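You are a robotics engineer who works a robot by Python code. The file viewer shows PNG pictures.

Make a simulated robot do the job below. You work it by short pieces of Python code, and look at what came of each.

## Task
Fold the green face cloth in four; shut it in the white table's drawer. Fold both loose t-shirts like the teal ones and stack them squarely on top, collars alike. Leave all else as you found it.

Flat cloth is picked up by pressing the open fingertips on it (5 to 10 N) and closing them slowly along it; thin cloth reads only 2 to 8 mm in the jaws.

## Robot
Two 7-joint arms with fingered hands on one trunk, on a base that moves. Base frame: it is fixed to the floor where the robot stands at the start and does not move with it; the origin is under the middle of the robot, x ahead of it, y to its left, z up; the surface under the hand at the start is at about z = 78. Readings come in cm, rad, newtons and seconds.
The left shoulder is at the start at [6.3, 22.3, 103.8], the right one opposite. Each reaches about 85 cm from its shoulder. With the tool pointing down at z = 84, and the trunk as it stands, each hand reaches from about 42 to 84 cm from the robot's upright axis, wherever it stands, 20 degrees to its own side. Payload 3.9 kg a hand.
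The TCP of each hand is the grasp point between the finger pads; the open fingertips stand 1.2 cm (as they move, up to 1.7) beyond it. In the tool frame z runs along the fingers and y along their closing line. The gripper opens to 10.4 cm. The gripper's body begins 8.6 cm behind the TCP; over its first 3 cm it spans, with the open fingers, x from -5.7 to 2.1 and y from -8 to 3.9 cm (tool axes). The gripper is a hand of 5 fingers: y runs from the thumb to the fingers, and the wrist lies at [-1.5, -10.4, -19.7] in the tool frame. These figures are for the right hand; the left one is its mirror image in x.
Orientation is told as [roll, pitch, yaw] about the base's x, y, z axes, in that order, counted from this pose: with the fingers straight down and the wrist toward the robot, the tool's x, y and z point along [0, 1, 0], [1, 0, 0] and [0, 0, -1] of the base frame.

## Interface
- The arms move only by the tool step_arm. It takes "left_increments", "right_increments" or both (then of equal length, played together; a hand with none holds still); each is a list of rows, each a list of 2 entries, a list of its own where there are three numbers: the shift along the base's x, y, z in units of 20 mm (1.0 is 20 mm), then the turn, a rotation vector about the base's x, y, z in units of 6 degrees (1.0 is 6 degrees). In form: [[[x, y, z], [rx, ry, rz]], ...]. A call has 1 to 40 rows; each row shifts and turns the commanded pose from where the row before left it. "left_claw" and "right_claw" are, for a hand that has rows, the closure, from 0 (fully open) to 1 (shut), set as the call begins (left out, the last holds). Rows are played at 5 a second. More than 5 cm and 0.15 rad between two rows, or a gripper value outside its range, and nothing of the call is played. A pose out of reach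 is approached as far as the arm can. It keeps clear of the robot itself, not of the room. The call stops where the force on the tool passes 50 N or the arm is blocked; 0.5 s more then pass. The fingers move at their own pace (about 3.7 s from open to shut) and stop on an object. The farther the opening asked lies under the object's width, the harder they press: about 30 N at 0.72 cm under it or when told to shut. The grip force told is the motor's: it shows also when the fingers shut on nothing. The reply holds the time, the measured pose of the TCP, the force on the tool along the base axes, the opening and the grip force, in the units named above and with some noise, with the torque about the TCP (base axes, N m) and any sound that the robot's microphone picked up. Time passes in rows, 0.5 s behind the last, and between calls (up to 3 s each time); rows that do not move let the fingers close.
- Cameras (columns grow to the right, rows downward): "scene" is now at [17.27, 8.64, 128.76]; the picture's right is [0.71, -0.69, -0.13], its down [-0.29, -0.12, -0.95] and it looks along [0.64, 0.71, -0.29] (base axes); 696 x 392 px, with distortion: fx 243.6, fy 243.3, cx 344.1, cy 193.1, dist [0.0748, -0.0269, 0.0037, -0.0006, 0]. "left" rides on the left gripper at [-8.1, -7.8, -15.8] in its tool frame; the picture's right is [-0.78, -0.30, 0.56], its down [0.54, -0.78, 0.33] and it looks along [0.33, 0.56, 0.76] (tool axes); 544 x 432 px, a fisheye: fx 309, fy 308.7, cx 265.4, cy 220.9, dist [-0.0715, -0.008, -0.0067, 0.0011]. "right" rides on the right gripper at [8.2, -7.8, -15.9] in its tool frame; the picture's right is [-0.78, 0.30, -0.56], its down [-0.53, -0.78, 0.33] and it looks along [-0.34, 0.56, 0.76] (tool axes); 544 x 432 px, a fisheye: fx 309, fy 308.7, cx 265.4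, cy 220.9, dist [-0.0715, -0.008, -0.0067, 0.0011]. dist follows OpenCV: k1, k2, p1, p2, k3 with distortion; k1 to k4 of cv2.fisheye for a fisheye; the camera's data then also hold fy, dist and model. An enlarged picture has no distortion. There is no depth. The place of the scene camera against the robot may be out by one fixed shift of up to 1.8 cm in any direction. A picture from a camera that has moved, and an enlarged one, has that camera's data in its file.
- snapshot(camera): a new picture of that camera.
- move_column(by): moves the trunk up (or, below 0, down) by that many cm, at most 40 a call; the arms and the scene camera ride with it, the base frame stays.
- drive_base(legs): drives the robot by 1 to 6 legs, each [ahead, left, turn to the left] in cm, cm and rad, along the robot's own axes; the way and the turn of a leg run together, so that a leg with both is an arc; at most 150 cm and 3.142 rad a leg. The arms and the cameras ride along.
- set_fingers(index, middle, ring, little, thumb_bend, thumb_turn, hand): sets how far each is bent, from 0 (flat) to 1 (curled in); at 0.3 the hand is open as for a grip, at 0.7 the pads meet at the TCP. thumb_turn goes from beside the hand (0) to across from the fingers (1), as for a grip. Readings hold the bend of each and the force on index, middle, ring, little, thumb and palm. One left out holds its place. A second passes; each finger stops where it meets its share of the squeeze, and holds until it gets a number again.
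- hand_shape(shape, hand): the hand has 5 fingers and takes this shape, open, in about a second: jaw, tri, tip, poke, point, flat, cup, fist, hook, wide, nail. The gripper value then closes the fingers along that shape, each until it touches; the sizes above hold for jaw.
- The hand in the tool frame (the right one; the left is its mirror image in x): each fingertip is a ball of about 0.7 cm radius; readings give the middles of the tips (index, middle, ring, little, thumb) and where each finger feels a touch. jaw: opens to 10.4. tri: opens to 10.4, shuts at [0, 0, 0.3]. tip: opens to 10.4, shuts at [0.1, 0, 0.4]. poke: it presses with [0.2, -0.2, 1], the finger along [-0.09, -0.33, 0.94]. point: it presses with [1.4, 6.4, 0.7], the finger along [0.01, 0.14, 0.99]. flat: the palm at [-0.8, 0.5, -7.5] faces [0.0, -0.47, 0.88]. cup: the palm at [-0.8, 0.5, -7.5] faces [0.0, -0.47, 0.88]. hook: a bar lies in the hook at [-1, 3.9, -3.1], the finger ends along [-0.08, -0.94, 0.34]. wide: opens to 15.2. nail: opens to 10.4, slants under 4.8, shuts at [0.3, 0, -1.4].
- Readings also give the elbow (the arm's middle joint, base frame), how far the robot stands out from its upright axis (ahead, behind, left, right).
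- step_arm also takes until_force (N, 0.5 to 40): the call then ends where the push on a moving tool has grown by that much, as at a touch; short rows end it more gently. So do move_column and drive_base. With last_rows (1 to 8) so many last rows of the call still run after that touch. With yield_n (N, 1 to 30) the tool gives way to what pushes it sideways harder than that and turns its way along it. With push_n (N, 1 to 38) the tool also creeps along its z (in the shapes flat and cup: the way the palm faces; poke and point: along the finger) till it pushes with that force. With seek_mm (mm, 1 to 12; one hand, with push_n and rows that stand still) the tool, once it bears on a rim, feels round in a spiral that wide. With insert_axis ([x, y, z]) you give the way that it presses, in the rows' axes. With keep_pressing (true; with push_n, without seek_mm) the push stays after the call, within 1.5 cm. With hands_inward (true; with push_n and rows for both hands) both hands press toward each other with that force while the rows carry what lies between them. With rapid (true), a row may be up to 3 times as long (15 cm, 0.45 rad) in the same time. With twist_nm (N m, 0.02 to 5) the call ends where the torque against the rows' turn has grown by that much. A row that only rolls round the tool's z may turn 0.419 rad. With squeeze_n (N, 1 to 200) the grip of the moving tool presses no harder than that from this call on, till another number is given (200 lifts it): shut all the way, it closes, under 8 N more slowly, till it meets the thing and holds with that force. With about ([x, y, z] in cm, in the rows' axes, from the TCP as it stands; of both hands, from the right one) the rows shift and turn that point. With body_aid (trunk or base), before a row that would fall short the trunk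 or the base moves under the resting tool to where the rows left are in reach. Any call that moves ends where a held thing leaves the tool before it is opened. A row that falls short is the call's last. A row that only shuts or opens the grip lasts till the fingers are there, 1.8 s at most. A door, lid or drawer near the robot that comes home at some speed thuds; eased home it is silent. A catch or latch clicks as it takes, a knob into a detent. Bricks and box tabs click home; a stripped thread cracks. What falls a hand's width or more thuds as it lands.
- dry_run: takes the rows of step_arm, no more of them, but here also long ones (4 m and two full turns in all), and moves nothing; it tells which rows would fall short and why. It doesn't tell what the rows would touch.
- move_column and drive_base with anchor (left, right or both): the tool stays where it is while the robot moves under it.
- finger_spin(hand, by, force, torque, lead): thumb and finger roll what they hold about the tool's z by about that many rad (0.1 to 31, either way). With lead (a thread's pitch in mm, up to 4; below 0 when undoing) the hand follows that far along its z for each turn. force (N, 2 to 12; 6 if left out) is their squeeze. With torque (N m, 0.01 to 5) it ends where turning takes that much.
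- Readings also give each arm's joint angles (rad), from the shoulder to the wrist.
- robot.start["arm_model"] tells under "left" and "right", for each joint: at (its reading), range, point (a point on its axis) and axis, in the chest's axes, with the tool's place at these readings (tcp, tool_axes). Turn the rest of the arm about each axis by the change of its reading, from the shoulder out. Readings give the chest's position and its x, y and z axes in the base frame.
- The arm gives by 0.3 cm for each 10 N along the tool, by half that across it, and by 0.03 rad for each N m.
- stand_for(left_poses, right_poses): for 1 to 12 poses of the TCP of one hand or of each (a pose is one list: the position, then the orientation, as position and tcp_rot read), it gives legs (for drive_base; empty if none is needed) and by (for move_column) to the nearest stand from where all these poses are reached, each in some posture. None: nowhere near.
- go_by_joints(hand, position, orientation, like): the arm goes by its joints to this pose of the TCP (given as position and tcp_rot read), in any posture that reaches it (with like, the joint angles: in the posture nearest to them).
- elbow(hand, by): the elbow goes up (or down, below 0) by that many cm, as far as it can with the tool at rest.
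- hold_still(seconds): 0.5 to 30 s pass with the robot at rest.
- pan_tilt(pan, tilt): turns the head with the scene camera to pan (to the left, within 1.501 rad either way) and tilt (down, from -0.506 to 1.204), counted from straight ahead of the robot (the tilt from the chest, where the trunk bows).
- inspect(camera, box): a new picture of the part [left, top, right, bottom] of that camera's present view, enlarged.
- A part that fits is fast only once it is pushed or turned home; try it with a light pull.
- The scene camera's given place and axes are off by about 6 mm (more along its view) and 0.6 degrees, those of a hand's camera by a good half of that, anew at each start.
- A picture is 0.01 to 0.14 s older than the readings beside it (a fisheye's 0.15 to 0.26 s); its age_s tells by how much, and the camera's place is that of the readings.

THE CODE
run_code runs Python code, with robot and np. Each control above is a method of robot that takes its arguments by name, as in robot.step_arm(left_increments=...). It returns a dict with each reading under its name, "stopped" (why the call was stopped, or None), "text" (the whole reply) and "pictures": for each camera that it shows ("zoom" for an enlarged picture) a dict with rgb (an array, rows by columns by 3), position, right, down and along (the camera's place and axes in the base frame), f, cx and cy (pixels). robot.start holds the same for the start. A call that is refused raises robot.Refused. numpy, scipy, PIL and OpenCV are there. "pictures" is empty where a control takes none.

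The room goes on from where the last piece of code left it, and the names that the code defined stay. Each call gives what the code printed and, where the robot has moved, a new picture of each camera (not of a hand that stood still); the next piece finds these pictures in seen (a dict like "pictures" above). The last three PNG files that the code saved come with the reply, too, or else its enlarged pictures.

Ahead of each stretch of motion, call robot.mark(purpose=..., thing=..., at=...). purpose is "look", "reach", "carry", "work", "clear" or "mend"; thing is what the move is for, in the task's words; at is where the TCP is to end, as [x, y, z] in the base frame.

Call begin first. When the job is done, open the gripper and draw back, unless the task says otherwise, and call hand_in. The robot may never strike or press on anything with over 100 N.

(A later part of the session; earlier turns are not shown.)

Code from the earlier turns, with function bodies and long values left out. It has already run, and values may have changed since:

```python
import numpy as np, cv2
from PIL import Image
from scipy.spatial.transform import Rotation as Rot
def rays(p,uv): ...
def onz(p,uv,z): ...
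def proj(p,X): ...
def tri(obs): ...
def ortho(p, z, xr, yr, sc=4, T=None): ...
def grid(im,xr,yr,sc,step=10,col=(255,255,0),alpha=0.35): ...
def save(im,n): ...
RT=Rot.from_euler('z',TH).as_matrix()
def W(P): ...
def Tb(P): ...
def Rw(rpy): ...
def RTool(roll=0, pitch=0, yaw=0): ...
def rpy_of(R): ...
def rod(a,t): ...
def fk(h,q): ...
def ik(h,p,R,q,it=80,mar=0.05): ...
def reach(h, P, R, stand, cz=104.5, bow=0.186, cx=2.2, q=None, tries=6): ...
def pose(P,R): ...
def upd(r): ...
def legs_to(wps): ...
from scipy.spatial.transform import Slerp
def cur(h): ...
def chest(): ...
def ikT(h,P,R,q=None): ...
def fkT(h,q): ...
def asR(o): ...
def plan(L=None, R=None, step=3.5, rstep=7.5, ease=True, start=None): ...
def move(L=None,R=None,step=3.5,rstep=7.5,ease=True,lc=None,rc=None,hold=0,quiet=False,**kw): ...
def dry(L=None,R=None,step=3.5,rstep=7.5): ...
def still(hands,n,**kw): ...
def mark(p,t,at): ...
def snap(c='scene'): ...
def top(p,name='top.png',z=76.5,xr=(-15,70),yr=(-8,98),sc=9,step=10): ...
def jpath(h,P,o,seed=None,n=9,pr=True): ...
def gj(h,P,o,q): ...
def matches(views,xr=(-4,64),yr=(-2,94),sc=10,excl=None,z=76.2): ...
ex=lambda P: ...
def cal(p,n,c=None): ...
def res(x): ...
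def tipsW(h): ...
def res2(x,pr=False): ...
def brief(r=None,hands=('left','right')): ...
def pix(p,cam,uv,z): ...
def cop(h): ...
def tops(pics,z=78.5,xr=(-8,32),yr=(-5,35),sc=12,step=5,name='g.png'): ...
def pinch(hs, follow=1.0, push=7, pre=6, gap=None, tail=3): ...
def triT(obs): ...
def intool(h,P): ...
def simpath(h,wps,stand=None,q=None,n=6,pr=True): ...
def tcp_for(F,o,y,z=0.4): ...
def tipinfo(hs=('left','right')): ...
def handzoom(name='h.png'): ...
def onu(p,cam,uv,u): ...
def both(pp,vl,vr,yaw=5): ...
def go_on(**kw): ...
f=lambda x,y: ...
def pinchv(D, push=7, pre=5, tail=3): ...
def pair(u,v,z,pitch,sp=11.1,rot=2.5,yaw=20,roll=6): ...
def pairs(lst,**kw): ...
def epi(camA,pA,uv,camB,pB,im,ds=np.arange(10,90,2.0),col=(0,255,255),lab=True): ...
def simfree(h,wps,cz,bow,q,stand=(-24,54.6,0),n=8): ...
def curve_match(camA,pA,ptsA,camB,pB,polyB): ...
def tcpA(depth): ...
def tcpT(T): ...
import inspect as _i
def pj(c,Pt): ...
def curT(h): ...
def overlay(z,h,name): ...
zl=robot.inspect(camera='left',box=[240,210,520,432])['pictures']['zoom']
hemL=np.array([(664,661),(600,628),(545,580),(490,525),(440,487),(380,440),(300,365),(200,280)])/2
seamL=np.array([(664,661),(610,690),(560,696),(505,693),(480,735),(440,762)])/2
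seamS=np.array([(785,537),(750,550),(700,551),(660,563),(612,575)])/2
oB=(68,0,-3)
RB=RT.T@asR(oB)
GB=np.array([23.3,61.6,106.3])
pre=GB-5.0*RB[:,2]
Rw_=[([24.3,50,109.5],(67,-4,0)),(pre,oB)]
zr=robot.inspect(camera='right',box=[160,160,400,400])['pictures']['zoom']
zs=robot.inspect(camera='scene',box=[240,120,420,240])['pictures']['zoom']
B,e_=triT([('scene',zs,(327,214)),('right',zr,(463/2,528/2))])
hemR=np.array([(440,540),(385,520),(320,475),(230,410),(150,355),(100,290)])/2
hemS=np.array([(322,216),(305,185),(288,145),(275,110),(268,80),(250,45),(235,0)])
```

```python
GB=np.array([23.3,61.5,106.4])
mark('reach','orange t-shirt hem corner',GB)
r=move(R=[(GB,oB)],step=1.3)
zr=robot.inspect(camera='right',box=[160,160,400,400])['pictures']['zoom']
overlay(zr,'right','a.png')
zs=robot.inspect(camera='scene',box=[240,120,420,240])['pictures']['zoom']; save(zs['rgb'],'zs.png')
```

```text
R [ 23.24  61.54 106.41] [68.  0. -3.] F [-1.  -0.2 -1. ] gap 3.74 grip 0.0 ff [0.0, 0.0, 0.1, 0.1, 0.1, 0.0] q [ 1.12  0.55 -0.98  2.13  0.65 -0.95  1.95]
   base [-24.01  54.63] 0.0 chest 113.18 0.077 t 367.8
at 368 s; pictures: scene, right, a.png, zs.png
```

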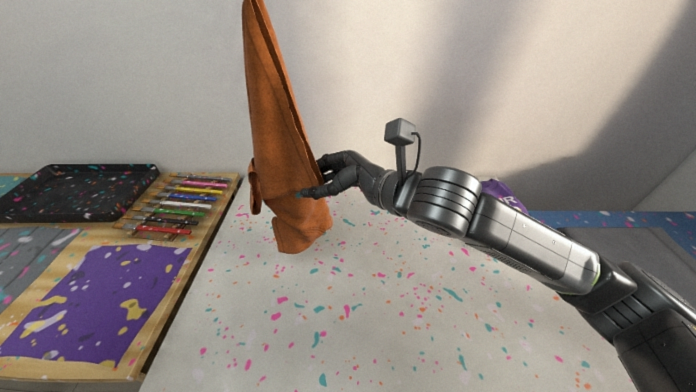

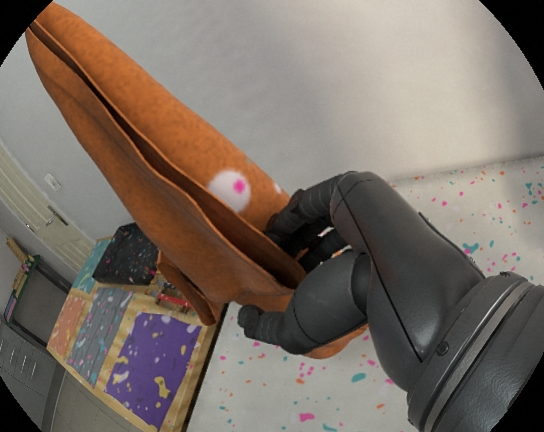

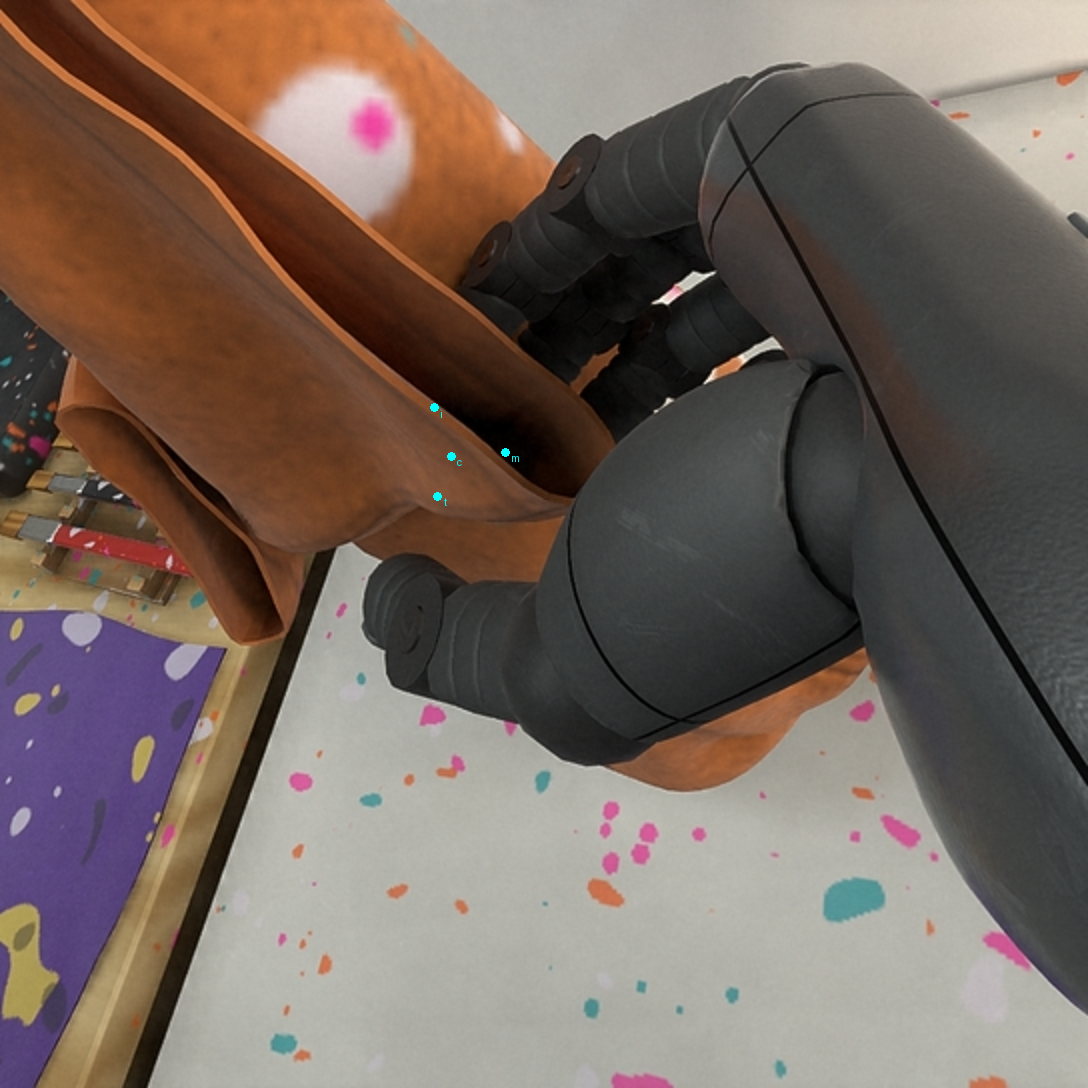

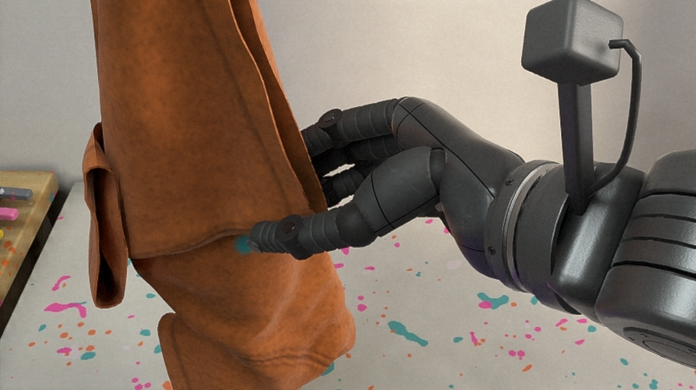

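```python
r=still(['right'],7,right_claw=1.0); tipinfo()
pL,pR=cur('left')[0],cur('right')[0]
m0=(pL+pR)/2; d0=(pL-pR); l0=np.linalg.norm(d0); d0/=l0; print(l0)
m1=np.array([25,54.8,128.5]); d1=np.array([0,1.,0]); ang=np.arccos(d0@d1)
Lw=[];Rw_=[]
SL=Slerp([0,1],Rot.from_matrix([cur('left')[1],asR((0,-42,-5))])); SR=Slerp([0,1],Rot.from_matrix([cur('right')[1],asR((0,-42,5))]))
for s_ in np.linspace(0,1,6)[1:]:
    dd=(np.sin((1-s_)*ang)*d0+np.sin(s_*ang)*d1)/np.sin(ang); mm=m0+(m1-m0)*s_; ll=l0+(28.0-l0)*s_
    Lw.append((mm+dd*ll/2,SL(s_).as_matrix())); Rw_.append((mm-dd*ll/2,SR(s_).as_matrix()))
simpath('left',[cur('left')]+Lw); simpath('right',[cur('right')]+Rw_)
d=dry(L=Lw,R=Rw_,step=2.5,rstep=6)
zr=robot.inspect(camera='right',box=[160,160,400,400])['pictures']['zoom']
overlay(zr,'right','a.png')
```

```text
left_mean force [0.32, 0.15, -1.09]
right_mean force [-0.85, -0.23, -1.14]
R [ 23.25  61.52 106.44] [68. -0. -3.] F [-0.9  0.1 -1.3] gap 0.0 grip 29.9 ff [0.1, 0.1, 0.0, 0.0, 0.1, 0.1] q [ 1.12  0.55 -0.98  2.13  0.65 -0.94  1.95]
   base [-24.01  54.63] 0.0 chest 113.18 0.077 t 371.4
left tips [[-0.78, 0.54, 0.55], [1.1, -0.02, 0.39], [0.04, -0.37, 0.2]] thumb-idx/mid [1.27 1.13]
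right tips [[0.68, 0.18, 0.41], [-1.02, 0.04, 0.36], [-0.01, -0.86, 0.26]] thumb-idx/mid [1.26 1.36]
27.427659397039346
l [ 27.46  67.12 132.96]  err 0.0 [ 2.19  0.77 -1.28  1.96  0.93 -1.35  1.11] elbow [  1.  98. 126.]
l [ 27.2   68.76 133.53]  err 0.0 [ 2.2   0.8  -1.27  1.96  0.97 -1.35  1.07] elbow [ -0.  99. 126.]
l [ 26.79  69.95 133.2 ]  err 0.0 [ 2.2   0.83 -1.27  1.97  0.98 -1.36  1.06] elbow [ -1. 100. 126.]
l [ 26.27  70.47 132.1 ]  err 0.0 [ 2.2   0.85 -1.27  2.01  0.98 -1.37  1.08] elbow [ -1. 100. 125.]
l [ 25.66  70.13 130.45]  err 0.0 [ 2.18  0.86 -1.28  2.07  0.96 -1.4   1.13] elbow [ -1. 100. 125.]
l [ 25.   68.8 128.5]  err 0.0 [ 2.17  0.84 -1.3   2.12  0.93 -1.44  1.2 ] elbow [ -1. 100. 125.]
r [ 23.25  61.52 106.44]  err 0.0 [ 1.12  0.54 -0.99  2.13  0.65 -0.94  1.95] elbow [ 5. 17. 99.]
r [ 23.37  56.08 109.39]  err 0.0 [ 1.29  0.67 -0.98  2.22  0.73 -1.11  1.84] elbow [  5.  13. 104.]
r [ 23.63  51.07 113.24]  err 0.0 [ 1.46  0.75 -0.97  2.25  0.82 -1.27  1.69] elbow [  4.  11. 109.]
r [ 24.01  46.74 117.86]  err 0.0 [ 1.64  0.79 -0.98  2.24  0.88 -1.41  1.51] elbow [  4.  10. 114.]
r [ 24.48  43.28 123.03]  err 0.0 [ 1.81  0.79 -1.    2.19  0.89 -1.52  1.31] elbow [  3.  10. 118.]
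r [ 25.   40.8 128.5]  err 0.0 [ 1.96  0.76 -1.04  2.12  0.85 -1.59  1.1 ] elbow [  3.  11. 121.]
14 rows: every row is in reach
left fingertips at the last pose, as now bent (base frame): [[104.3, 99.0, 128.5], [103.6, 100.9, 128.2], [103.2, 102.4, 128.4], [102.2, 103.9, 129.5], [103.4, 99.7, 128.0]]
right fingertips at the last pose, as now bent (base frame): [[109.6, 73.2, 128.4], [110.0, 71.6, 128.3], [110.2, 69.8, 128.4], [110.0, 68.2, 129.5], [109.0, 72.3, 127.8]]
at 371 s; pictures: scene, right, a.png
```

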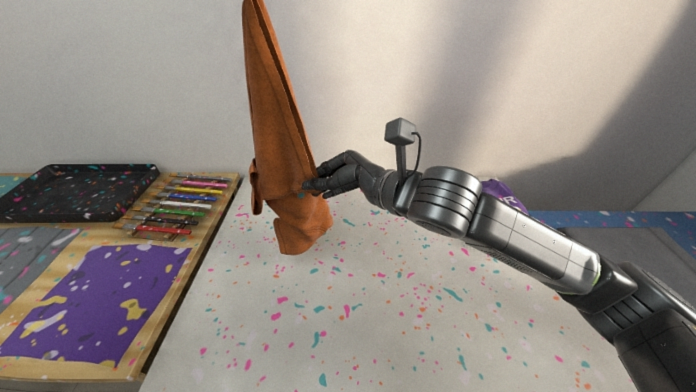

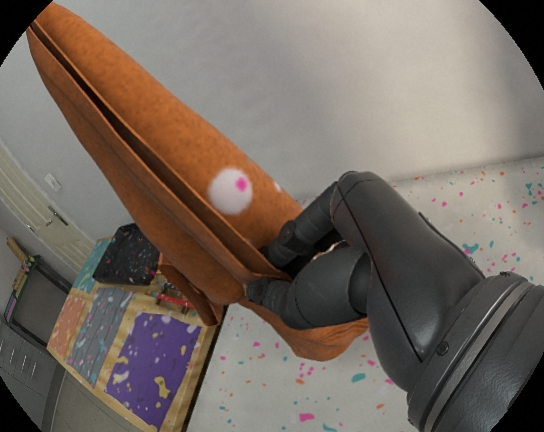

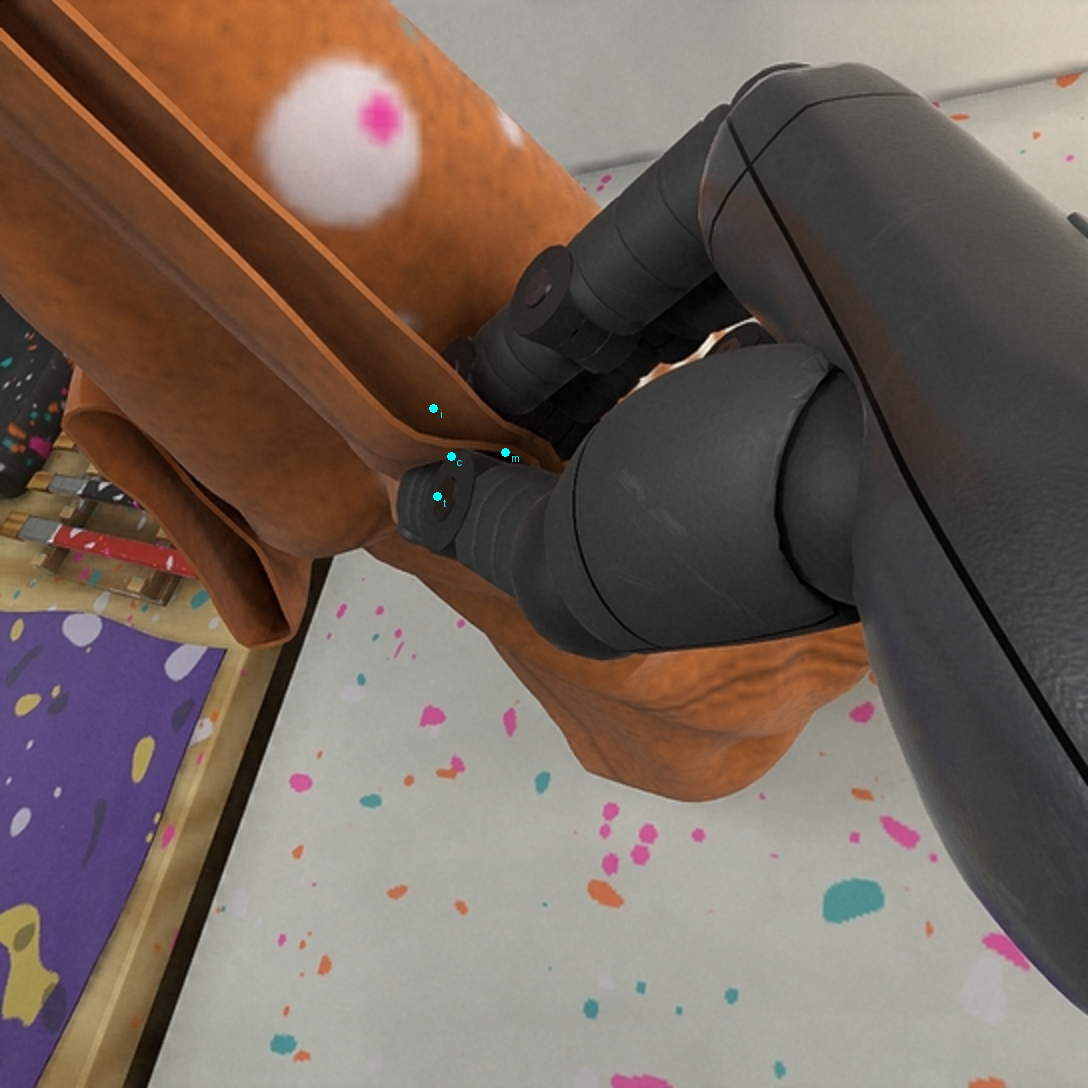

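```python
mark('carry','orange t-shirt',Rw_[-1][0])
r=move(L=Lw,R=Rw_,step=2.5,rstep=6,hold=3); tipinfo()
```

```text
left_mean force [0.2, 0.04, -0.35]
right_mean force [-0.8, 1.5, 0.06]
L [ 24.95  68.76 128.51] [  0. -42.  -5.] F [ 0.3  0.  -0.3] gap 0.0 grip 30.6 ff [0.1, 0.1, 0.0, 0.0, 0.0, 0.0] q [ 2.18  0.83 -1.3   2.13  0.93 -1.44  1.21]
R [ 25.05  40.82 128.51] [  1. -42.   5.] F [-0.4  1.8 -0.2] gap 0.0 grip 30.4 ff [0.0, 0.0, 0.0, 0.0, 0.0, 0.0] q [ 1.94  0.76 -1.02  2.12  0.85 -1.59  1.09]
   base [-24.01  54.63] 0.0 chest 113.21 0.077 t 375.1
left tips [[-0.78, 0.54, 0.55], [1.1, -0.02, 0.39], [0.04, -0.37, 0.2]] thumb-idx/mid [1.27 1.13]
right tips [[0.68, 0.18, 0.41], [-1.0, 0.02, 0.42], [-0.07, -0.69, 0.35]] thumb-idx/mid [1.15 1.17]
at 375 s; pictures: scene, right, left
```

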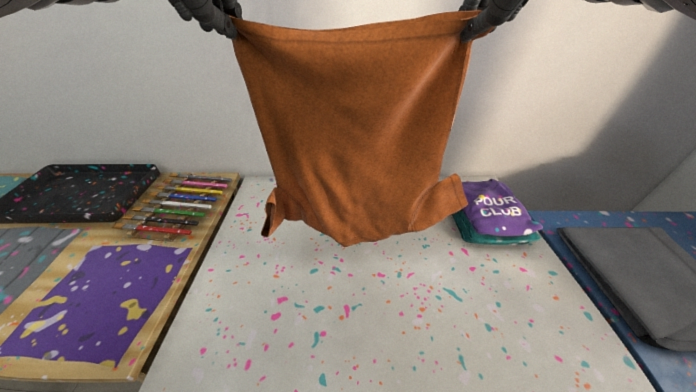

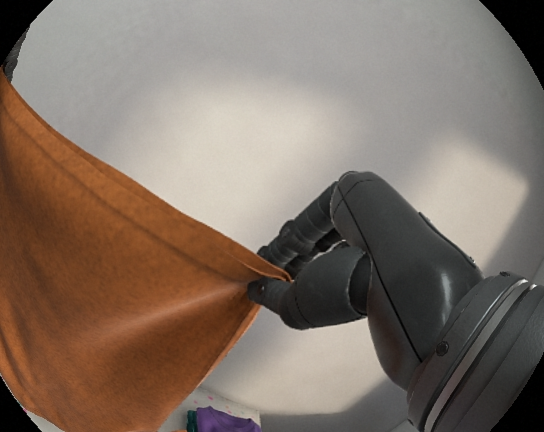

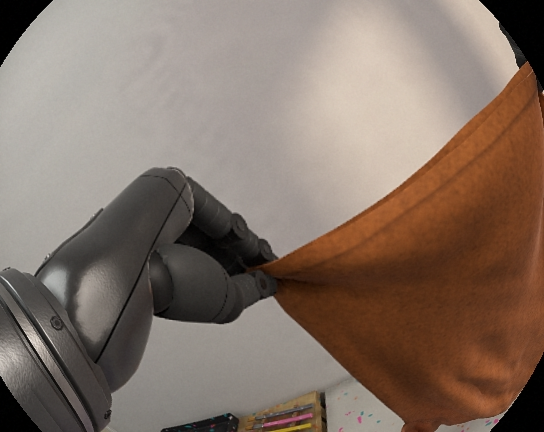

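```python
zs=robot.inspect(camera='scene',box=[240,140,490,270])['pictures']['zoom']
Image.fromarray(zs['rgb']).resize((1392,780),Image.LANCZOS).save('zs.png')
zl,zr=handzoom()
pl=snap('left'); pr=snap('right'); ps=snap('scene')
```

```text
at 378 s; pictures: zs.png, h.png
```

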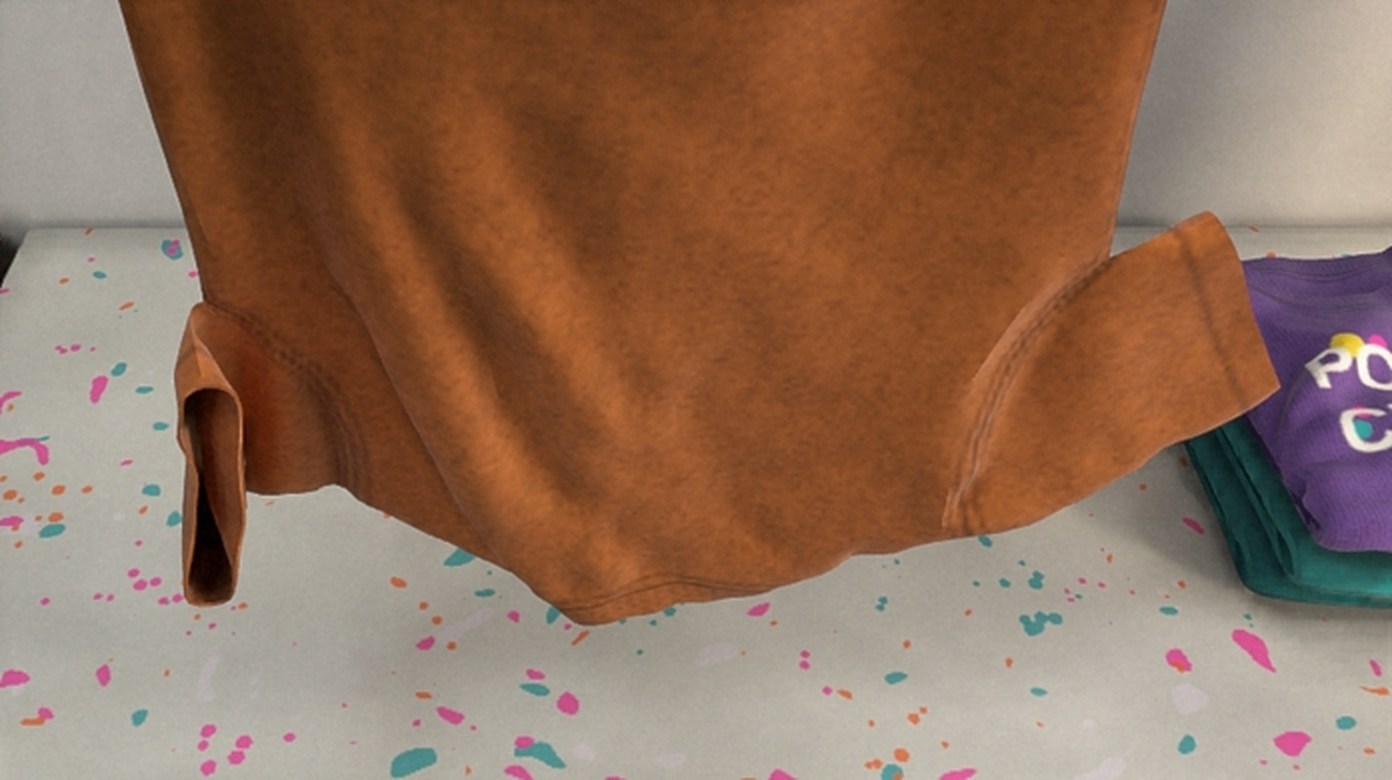

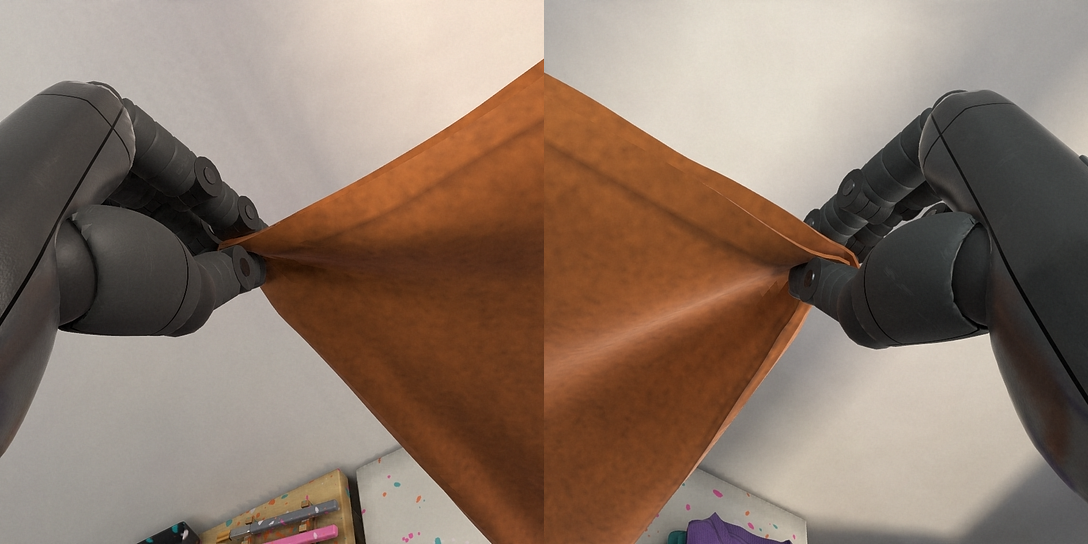

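```python
mark('carry','orange t-shirt',[-5,62.8,128.5])
r=upd(robot.drive_base(legs=legs_to([(-54,62.6,0)]))); brief(r)
vl,vr=77.2,48.5
pp=[(-6.5,120,-38),(-8,109,-35),(-8,99,-35)]
d=dry(**both(pp,vl,vr))
d=dry(**both(pp+[(2,92,-32),(12,87,-28),(23,85,-25)],vl,vr))
```

```text
L [ -5.12  76.56 128.39] [  0. -42.  -5.] F [ 0.3 -0.3 -0.7] gap 0.0 grip 29.9 ff [0.0, 0.0, 0.0, 0.0, 0.1, 0.0] q [ 2.18  0.83 -1.31  2.12  0.93 -1.45  1.21]
R [ -5.04  48.62 128.39] [  1. -42.   5.] F [-0.2  1.9 -0.4] gap 0.0 grip 29.7 ff [0.0, 0.0, 0.0, 0.1, 0.1, 0.1] q [ 1.94  0.76 -1.02  2.12  0.85 -1.59  1.09]
   base [-54.04  62.63] 0.3 chest 113.2 0.079 t 379.9
10 rows: every row is in reach
left fingertips at the last pose, as now bent (base frame): [[70.1, 100.4, 99.0], [69.3, 102.3, 98.7], [68.9, 103.7, 99.0], [68.1, 105.2, 100.1], [69.0, 101.0, 98.6]]
right fingertips at the last pose, as now bent (base frame): [[75.4, 73.8, 98.9], [75.7, 72.2, 98.8], [76.0, 70.4, 99.0], [75.9, 68.9, 100.2], [74.8, 73.0, 98.5]]
20 rows: every row is in reach
left fingertips at the last pose, as now bent (base frame): [[100.4, 106.8, 84.9], [99.6, 108.8, 84.7], [99.2, 110.2, 85.0], [98.6, 111.8, 86.2], [99.3, 107.5, 84.6]]
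right fingertips at the last pose, as now bent (base frame): [[105.7, 80.3, 84.9], [105.9, 78.7, 84.7], [106.3, 76.9, 85.0], [106.4, 75.5, 86.3], [105.0, 79.5, 84.5]]
at 380 s; pictures: scene, right, left
```

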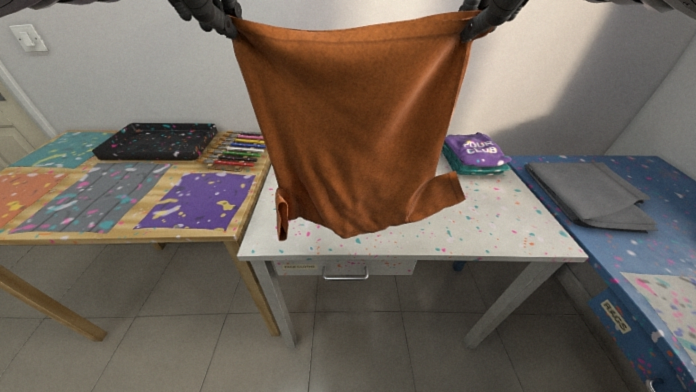

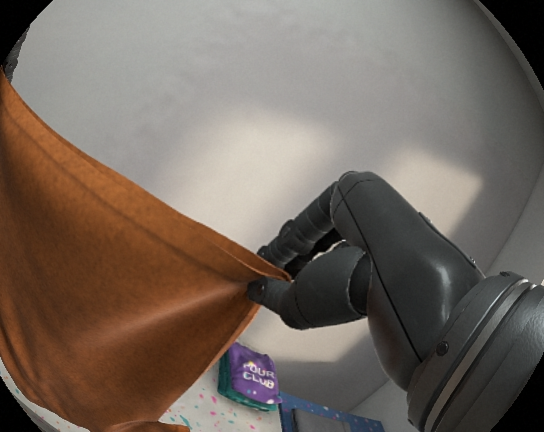

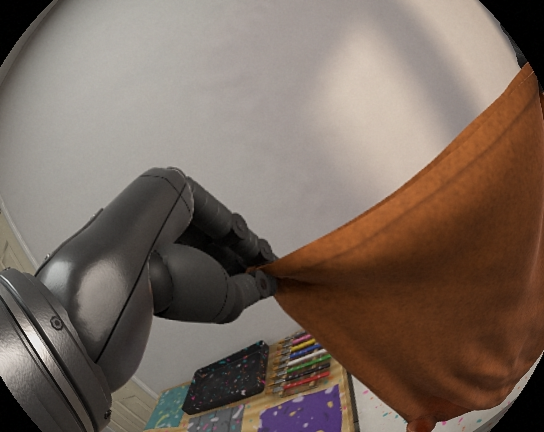

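```python
pp=[(-8.5,125,-40),(-9,113,-36),(-8,99,-35)]
d=dry(**both(pp,vl,vr))
mark('work','orange t-shirt',[23,62.8,85])
r=move(**both(pp,vl,vr),step=3,hold=1); tipinfo()
```

```text
10 rows: left hand would fall short: row 7, 8 (row 7: joint 4 at its end (1 is at the shoulder); short by 2.3 cm and 0.0 rad; another posture of the arm reaches the last pose; with body_aid the robot looks for a place from which the rows are in reach)
right hand would fall short: row 7, 8 (row 7: joint 4 at its end (1 is at the shoulder); short by 2.0 cm and 0.0 rad; another posture of the arm reaches the last pose; with body_aid the robot looks for a place from which the rows are in reach)
left fingertips at the last pose, as now bent (base frame): [[70.1, 100.4, 99.0], [69.3, 102.3, 98.7], [68.9, 103.7, 99.0], [68.1, 105.3, 100.1], [69.0, 101.0, 98.6]]
right fingertips at the last pose, as now bent (base frame): [[75.4, 73.8, 98.9], [75.7, 72.2, 98.8], [76.0, 70.4, 99.0], [75.9, 68.9, 100.2], [74.8, 73.0, 98.5]]
left hand out of reach, approached as far as the arm can row 8 (row 8: joint 4 at its end (1 is at the shoulder); short by 1.0 cm and 0.0 rad)
right hand out of reach, approached as far as the arm can row 8 (row 8: joint 4 at its end (1 is at the shoulder); short by 0.9 cm and 0.0 rad)
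L [ -8.85  77.12 109.92] [ -0. -36.  -5.] F [ 0.4 -0.2 -0.6] gap 0.0 grip 29.8 ff [0.0, 0.0, 0.1, 0.1, 0.0, 0.0] q [ 1.87  0.95 -1.49  2.5   0.61 -1.49  1.49]
R [ -9.02  48.66 109.83] [  0. -36.   5.] F [-0.1  1.6  0. ] gap 0.0 grip 29.7 ff [0.1, 0.0, 0.0, 0.0, 0.1, 0.0] q [ 1.6   0.9  -1.2   2.51  0.55 -1.61  1.36]
   base [-54.09  62.64] 0.3 chest 113.21 0.077 t 386.5
left tips [[-0.78, 0.54, 0.55], [1.1, -0.02, 0.39], [-0.03, -0.28, 0.29]] thumb-idx/mid [1.14 1.16]
right tips [[0.68, 0.18, 0.41], [-1.0, 0.02, 0.42], [-0.07, -0.69, 0.35]] thumb-idx/mid [1.15 1.17]
at 387 s; pictures: scene, right, left
```

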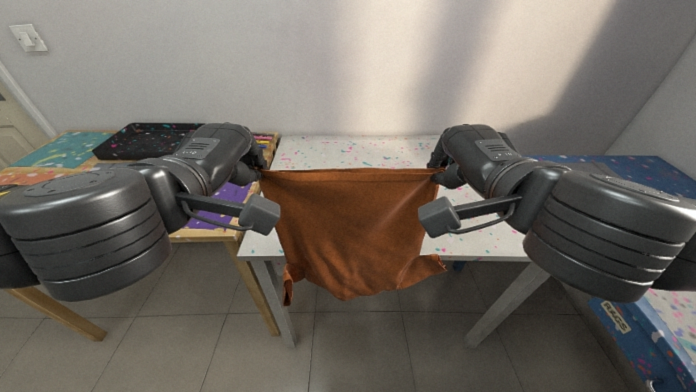

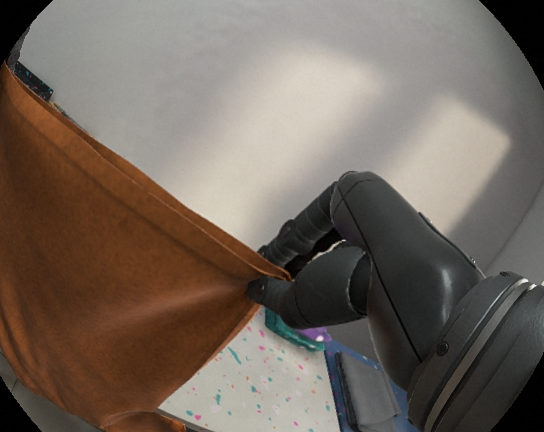

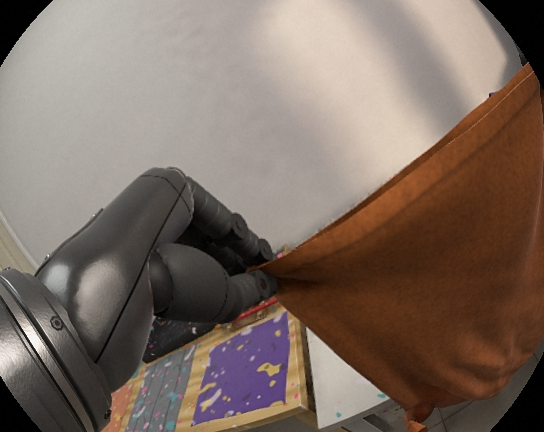

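```python
pp=[(-6,100,-33),(2,92,-32),(12,87,-28),(23,85,-25)]
d=dry(**both(pp,vl,vr),step=2.5)
if 'every row' in d['text']:
    mark('work','orange t-shirt',[23,62.8,85])
    r=move(**both(pp,vl,vr),step=2.5); tipinfo()
```

```text
19 rows: every row is in reach
left fingertips at the last pose, as now bent (base frame): [[100.5, 106.9, 84.7], [99.7, 108.8, 84.6], [99.3, 110.3, 84.9], [98.7, 111.8, 86.1], [99.5, 107.6, 84.5]]
right fingertips at the last pose, as now bent (base frame): [[105.9, 80.2, 84.7], [106.1, 78.6, 84.6], [106.6, 76.9, 84.9], [106.6, 75.4, 86.1], [105.2, 79.4, 84.4]]
L [22.95 77.26 84.96] [  0. -25.  -5.] F [-0.5  0.3 -0.6] gap 0.0 grip 30.0 ff [0.0, 0.0, 0.1, 0.0, 0.0, 0.0] q [ 1.5   0.36 -1.82  0.95  0.48 -0.48  1.35]
R [22.97 48.5  84.92] [  0. -25.   5.] F [-0.2  1.3  0.1] gap 0.0 grip 29.9 ff [0.0, 0.0, 0.0, 0.0, 0.0, 0.0] q [ 1.38  0.36 -1.54  0.94  0.46 -0.55  1.12]
   base [-54.09  62.64] 0.3 chest 113.25 0.078 t 393.8
left tips [[-0.82, 0.67, 0.52], [1.1, -0.02, 0.39], [-0.05, -0.18, 0.17]] thumb-idx/mid [1.2  1.18]
right tips [[0.68, 0.18, 0.41], [-1.08, 0.12, 0.45], [0.01, -0.56, 0.32]] thumb-idx/mid [1.   1.29]
at 394 s; pictures: scene, right, left
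```

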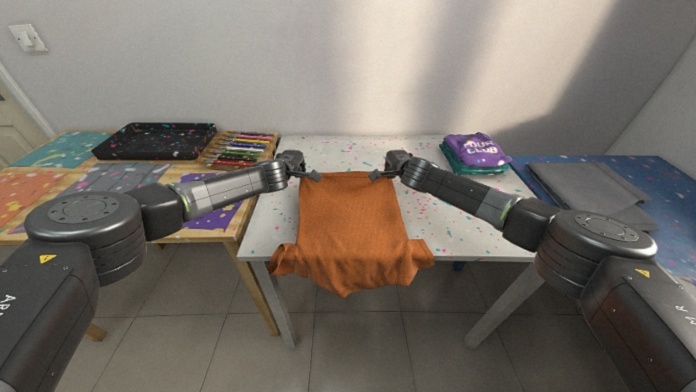

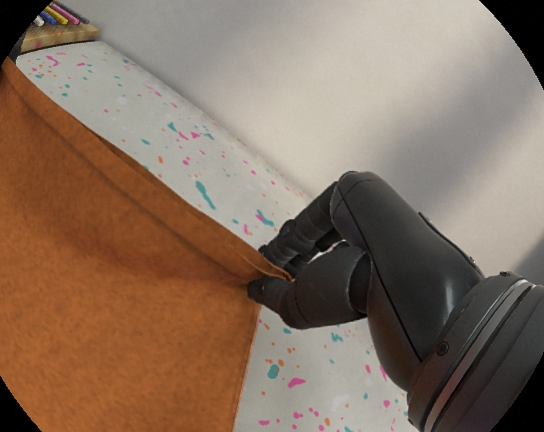

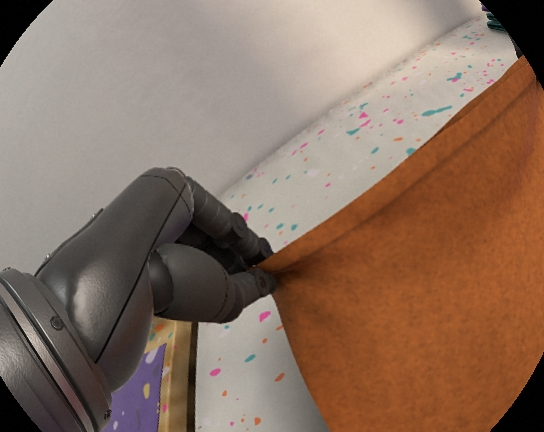

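```python
mark('work','orange t-shirt',[23,62.8,85])
r=upd(robot.drive_base(legs=legs_to([(-28,62.5,0)]),anchor='both')); brief(r)
pp=[(32,83,-12),(38.5,80.8,5)]
d=dry(**both(pp,vl,vr),step=2.2)
if 'every row' in d['text'] and not r['stopped']:
    mark('work','orange t-shirt',[38.5,62.8,80.8])
    r=move(**both(pp,vl,vr),step=2.2); tipinfo()
```

```text
L [23.25 76.91 85.  ] [ -0. -25.  -5.] F [-0.2  0.  -0.7] gap 0.0 grip 29.7 ff [0.1, 0.0, 0.0, 0.0, 0.0, 0.0] q [ 1.41  0.87 -1.82  2.16  0.04 -1.19  1.68]
R [23.22 48.08 84.97] [  0. -25.   5.] F [-0.3  1.2 -0.1] gap 0.0 grip 30.2 ff [0.0, 0.1, 0.0, 0.0, 0.1, 0.0] q [ 1.16  0.84 -1.53  2.14  0.04 -1.22  1.49]
   base [-27.58  61.99] -0.5 chest 113.2 0.076 t 399.9
9 rows: every row is in reach
left fingertips at the last pose, as now bent (base frame): [[115.7, 110.1, 80.2], [114.7, 112.0, 80.4], [114.6, 113.5, 80.7], [114.6, 115.1, 82.0], [114.8, 110.8, 80.6]]
right fingertips at the last pose, as now bent (base frame): [[121.0, 83.5, 80.4], [121.3, 81.9, 80.4], [121.7, 80.1, 80.7], [122.5, 78.9, 82.0], [120.3, 82.6, 80.5]]
L [38.55 77.17 80.75] [ 0.  5. -5.] F [-0.3 -0.1 -0.3] gap 0.0 grip 30.8 ff [0.1, 0.1, 0.1, 0.0, 0.0, 0.0] q [ 1.57  0.44 -1.82  1.13  1.21 -0.85  0.81]
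R [38.54 48.54 80.76] [-0.  5.  5.] F [0.5 0.5 0.2] gap 0.0 grip 30.1 ff [0.0, 0.0, 0.0, 0.1, 0.1, 0.1] q [ 1.41  0.4  -1.5   1.09  1.02 -1.    0.72]
   base [-27.59  61.99] -0.5 chest 113.16 0.079 t 402.4
left tips [[-0.82, 0.67, 0.6], [1.1, -0.02, 0.39], [-0.14, -0.16, 0.22]] thumb-idx/mid [1.14 1.26]
right tips [[0.73, 0.39, 0.48], [-1.08, 0.12, 0.45], [-0.03, -0.49, 0.2]] thumb-idx/mid [1.2  1.24]
at 403 s; pictures: scene, right, left
```

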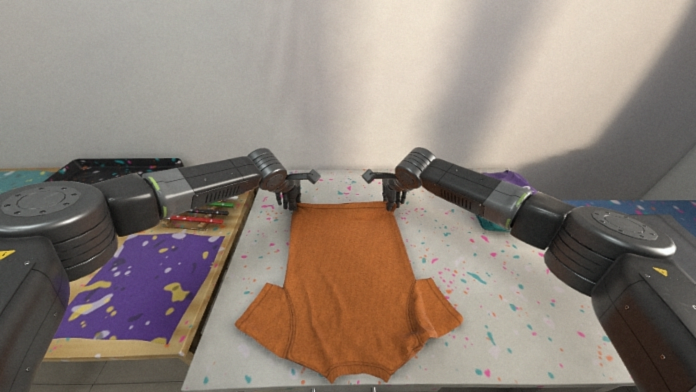

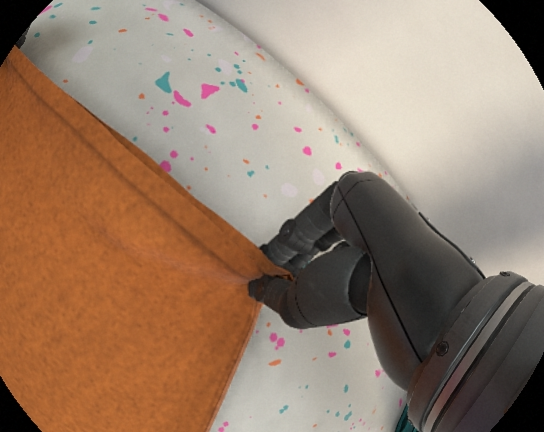

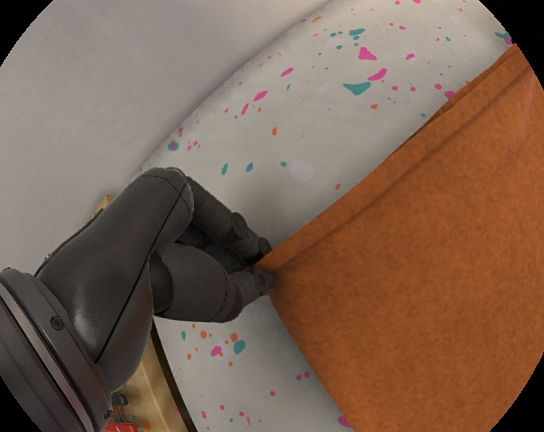

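```python
mark('clear','orange t-shirt',[43,62.8,88])
r=go_on(**both([(39.4,80.6,5)],vl,vr),step=0.3,lc=0.8,rc=0.8,quiet=True)
r=go_on(**both([(42.8,80.2,5),(44,82,5),(43,88,3)],vl,vr),step=1.5)
upd(robot.pan_tilt(pan=0,tilt=0.85))
ps=snap('scene'); pl=snap('left'); pr=snap('right')
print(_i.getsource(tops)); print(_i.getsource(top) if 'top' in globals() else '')
```

```text
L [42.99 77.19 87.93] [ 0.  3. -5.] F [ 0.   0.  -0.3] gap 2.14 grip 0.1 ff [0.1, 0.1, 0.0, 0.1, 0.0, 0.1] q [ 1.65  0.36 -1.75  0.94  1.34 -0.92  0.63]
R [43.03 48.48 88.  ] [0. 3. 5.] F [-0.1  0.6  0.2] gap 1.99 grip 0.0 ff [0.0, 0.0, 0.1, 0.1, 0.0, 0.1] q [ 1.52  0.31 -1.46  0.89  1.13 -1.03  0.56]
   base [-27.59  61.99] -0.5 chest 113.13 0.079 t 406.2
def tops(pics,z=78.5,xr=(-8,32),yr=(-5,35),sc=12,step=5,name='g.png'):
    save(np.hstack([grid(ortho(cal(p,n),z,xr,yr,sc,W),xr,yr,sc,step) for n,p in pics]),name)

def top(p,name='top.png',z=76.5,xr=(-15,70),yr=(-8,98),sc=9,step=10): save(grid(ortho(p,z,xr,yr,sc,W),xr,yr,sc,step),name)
at 407 s; pictures: scene, right, left
```

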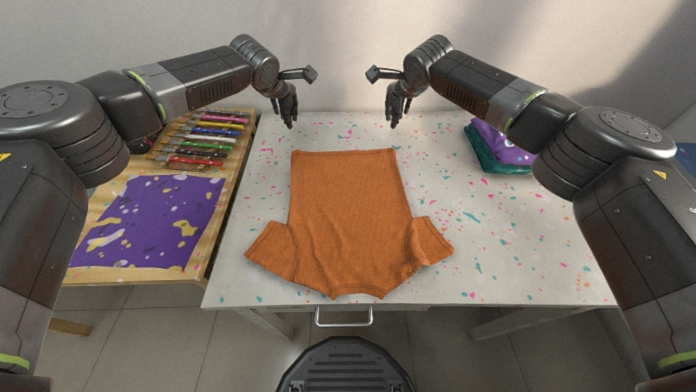

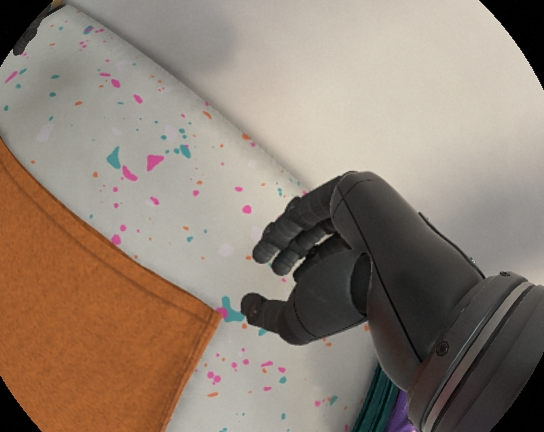

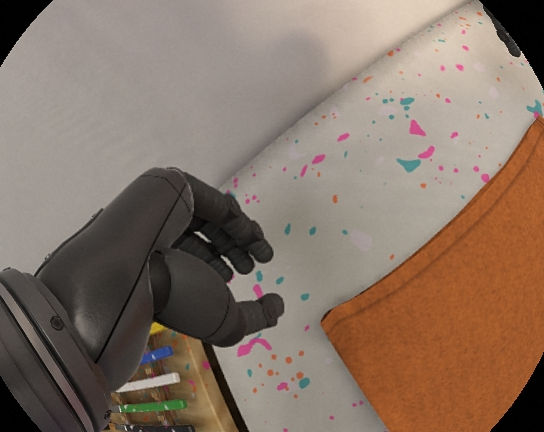

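```python
zs=robot.inspect(camera='scene',box=[200,140,500,310])['pictures']['zoom']
tops([('scene',zs)],z=78.6,xr=(-8,48),yr=(32,92),sc=17,step=5)
zs2=robot.inspect(camera='scene',box=[340,200,480,310])['pictures']['zoom']
Image.fromarray(zs2['rgb']).resize((1392,780),Image.LANCZOS).save('zs.png')
print(pix(pl,'left',(321,322),78.4),pix(pl,'left',(540,117),78.4),pix(pr,'right',(221,317),78.4))
```

```text
[[40.63 78.51 78.4 ]] [[41.72 46.9  78.4 ]] [[41.66 46.26 78.4 ]]
at 407 s; pictures: g.png, zs.png
```

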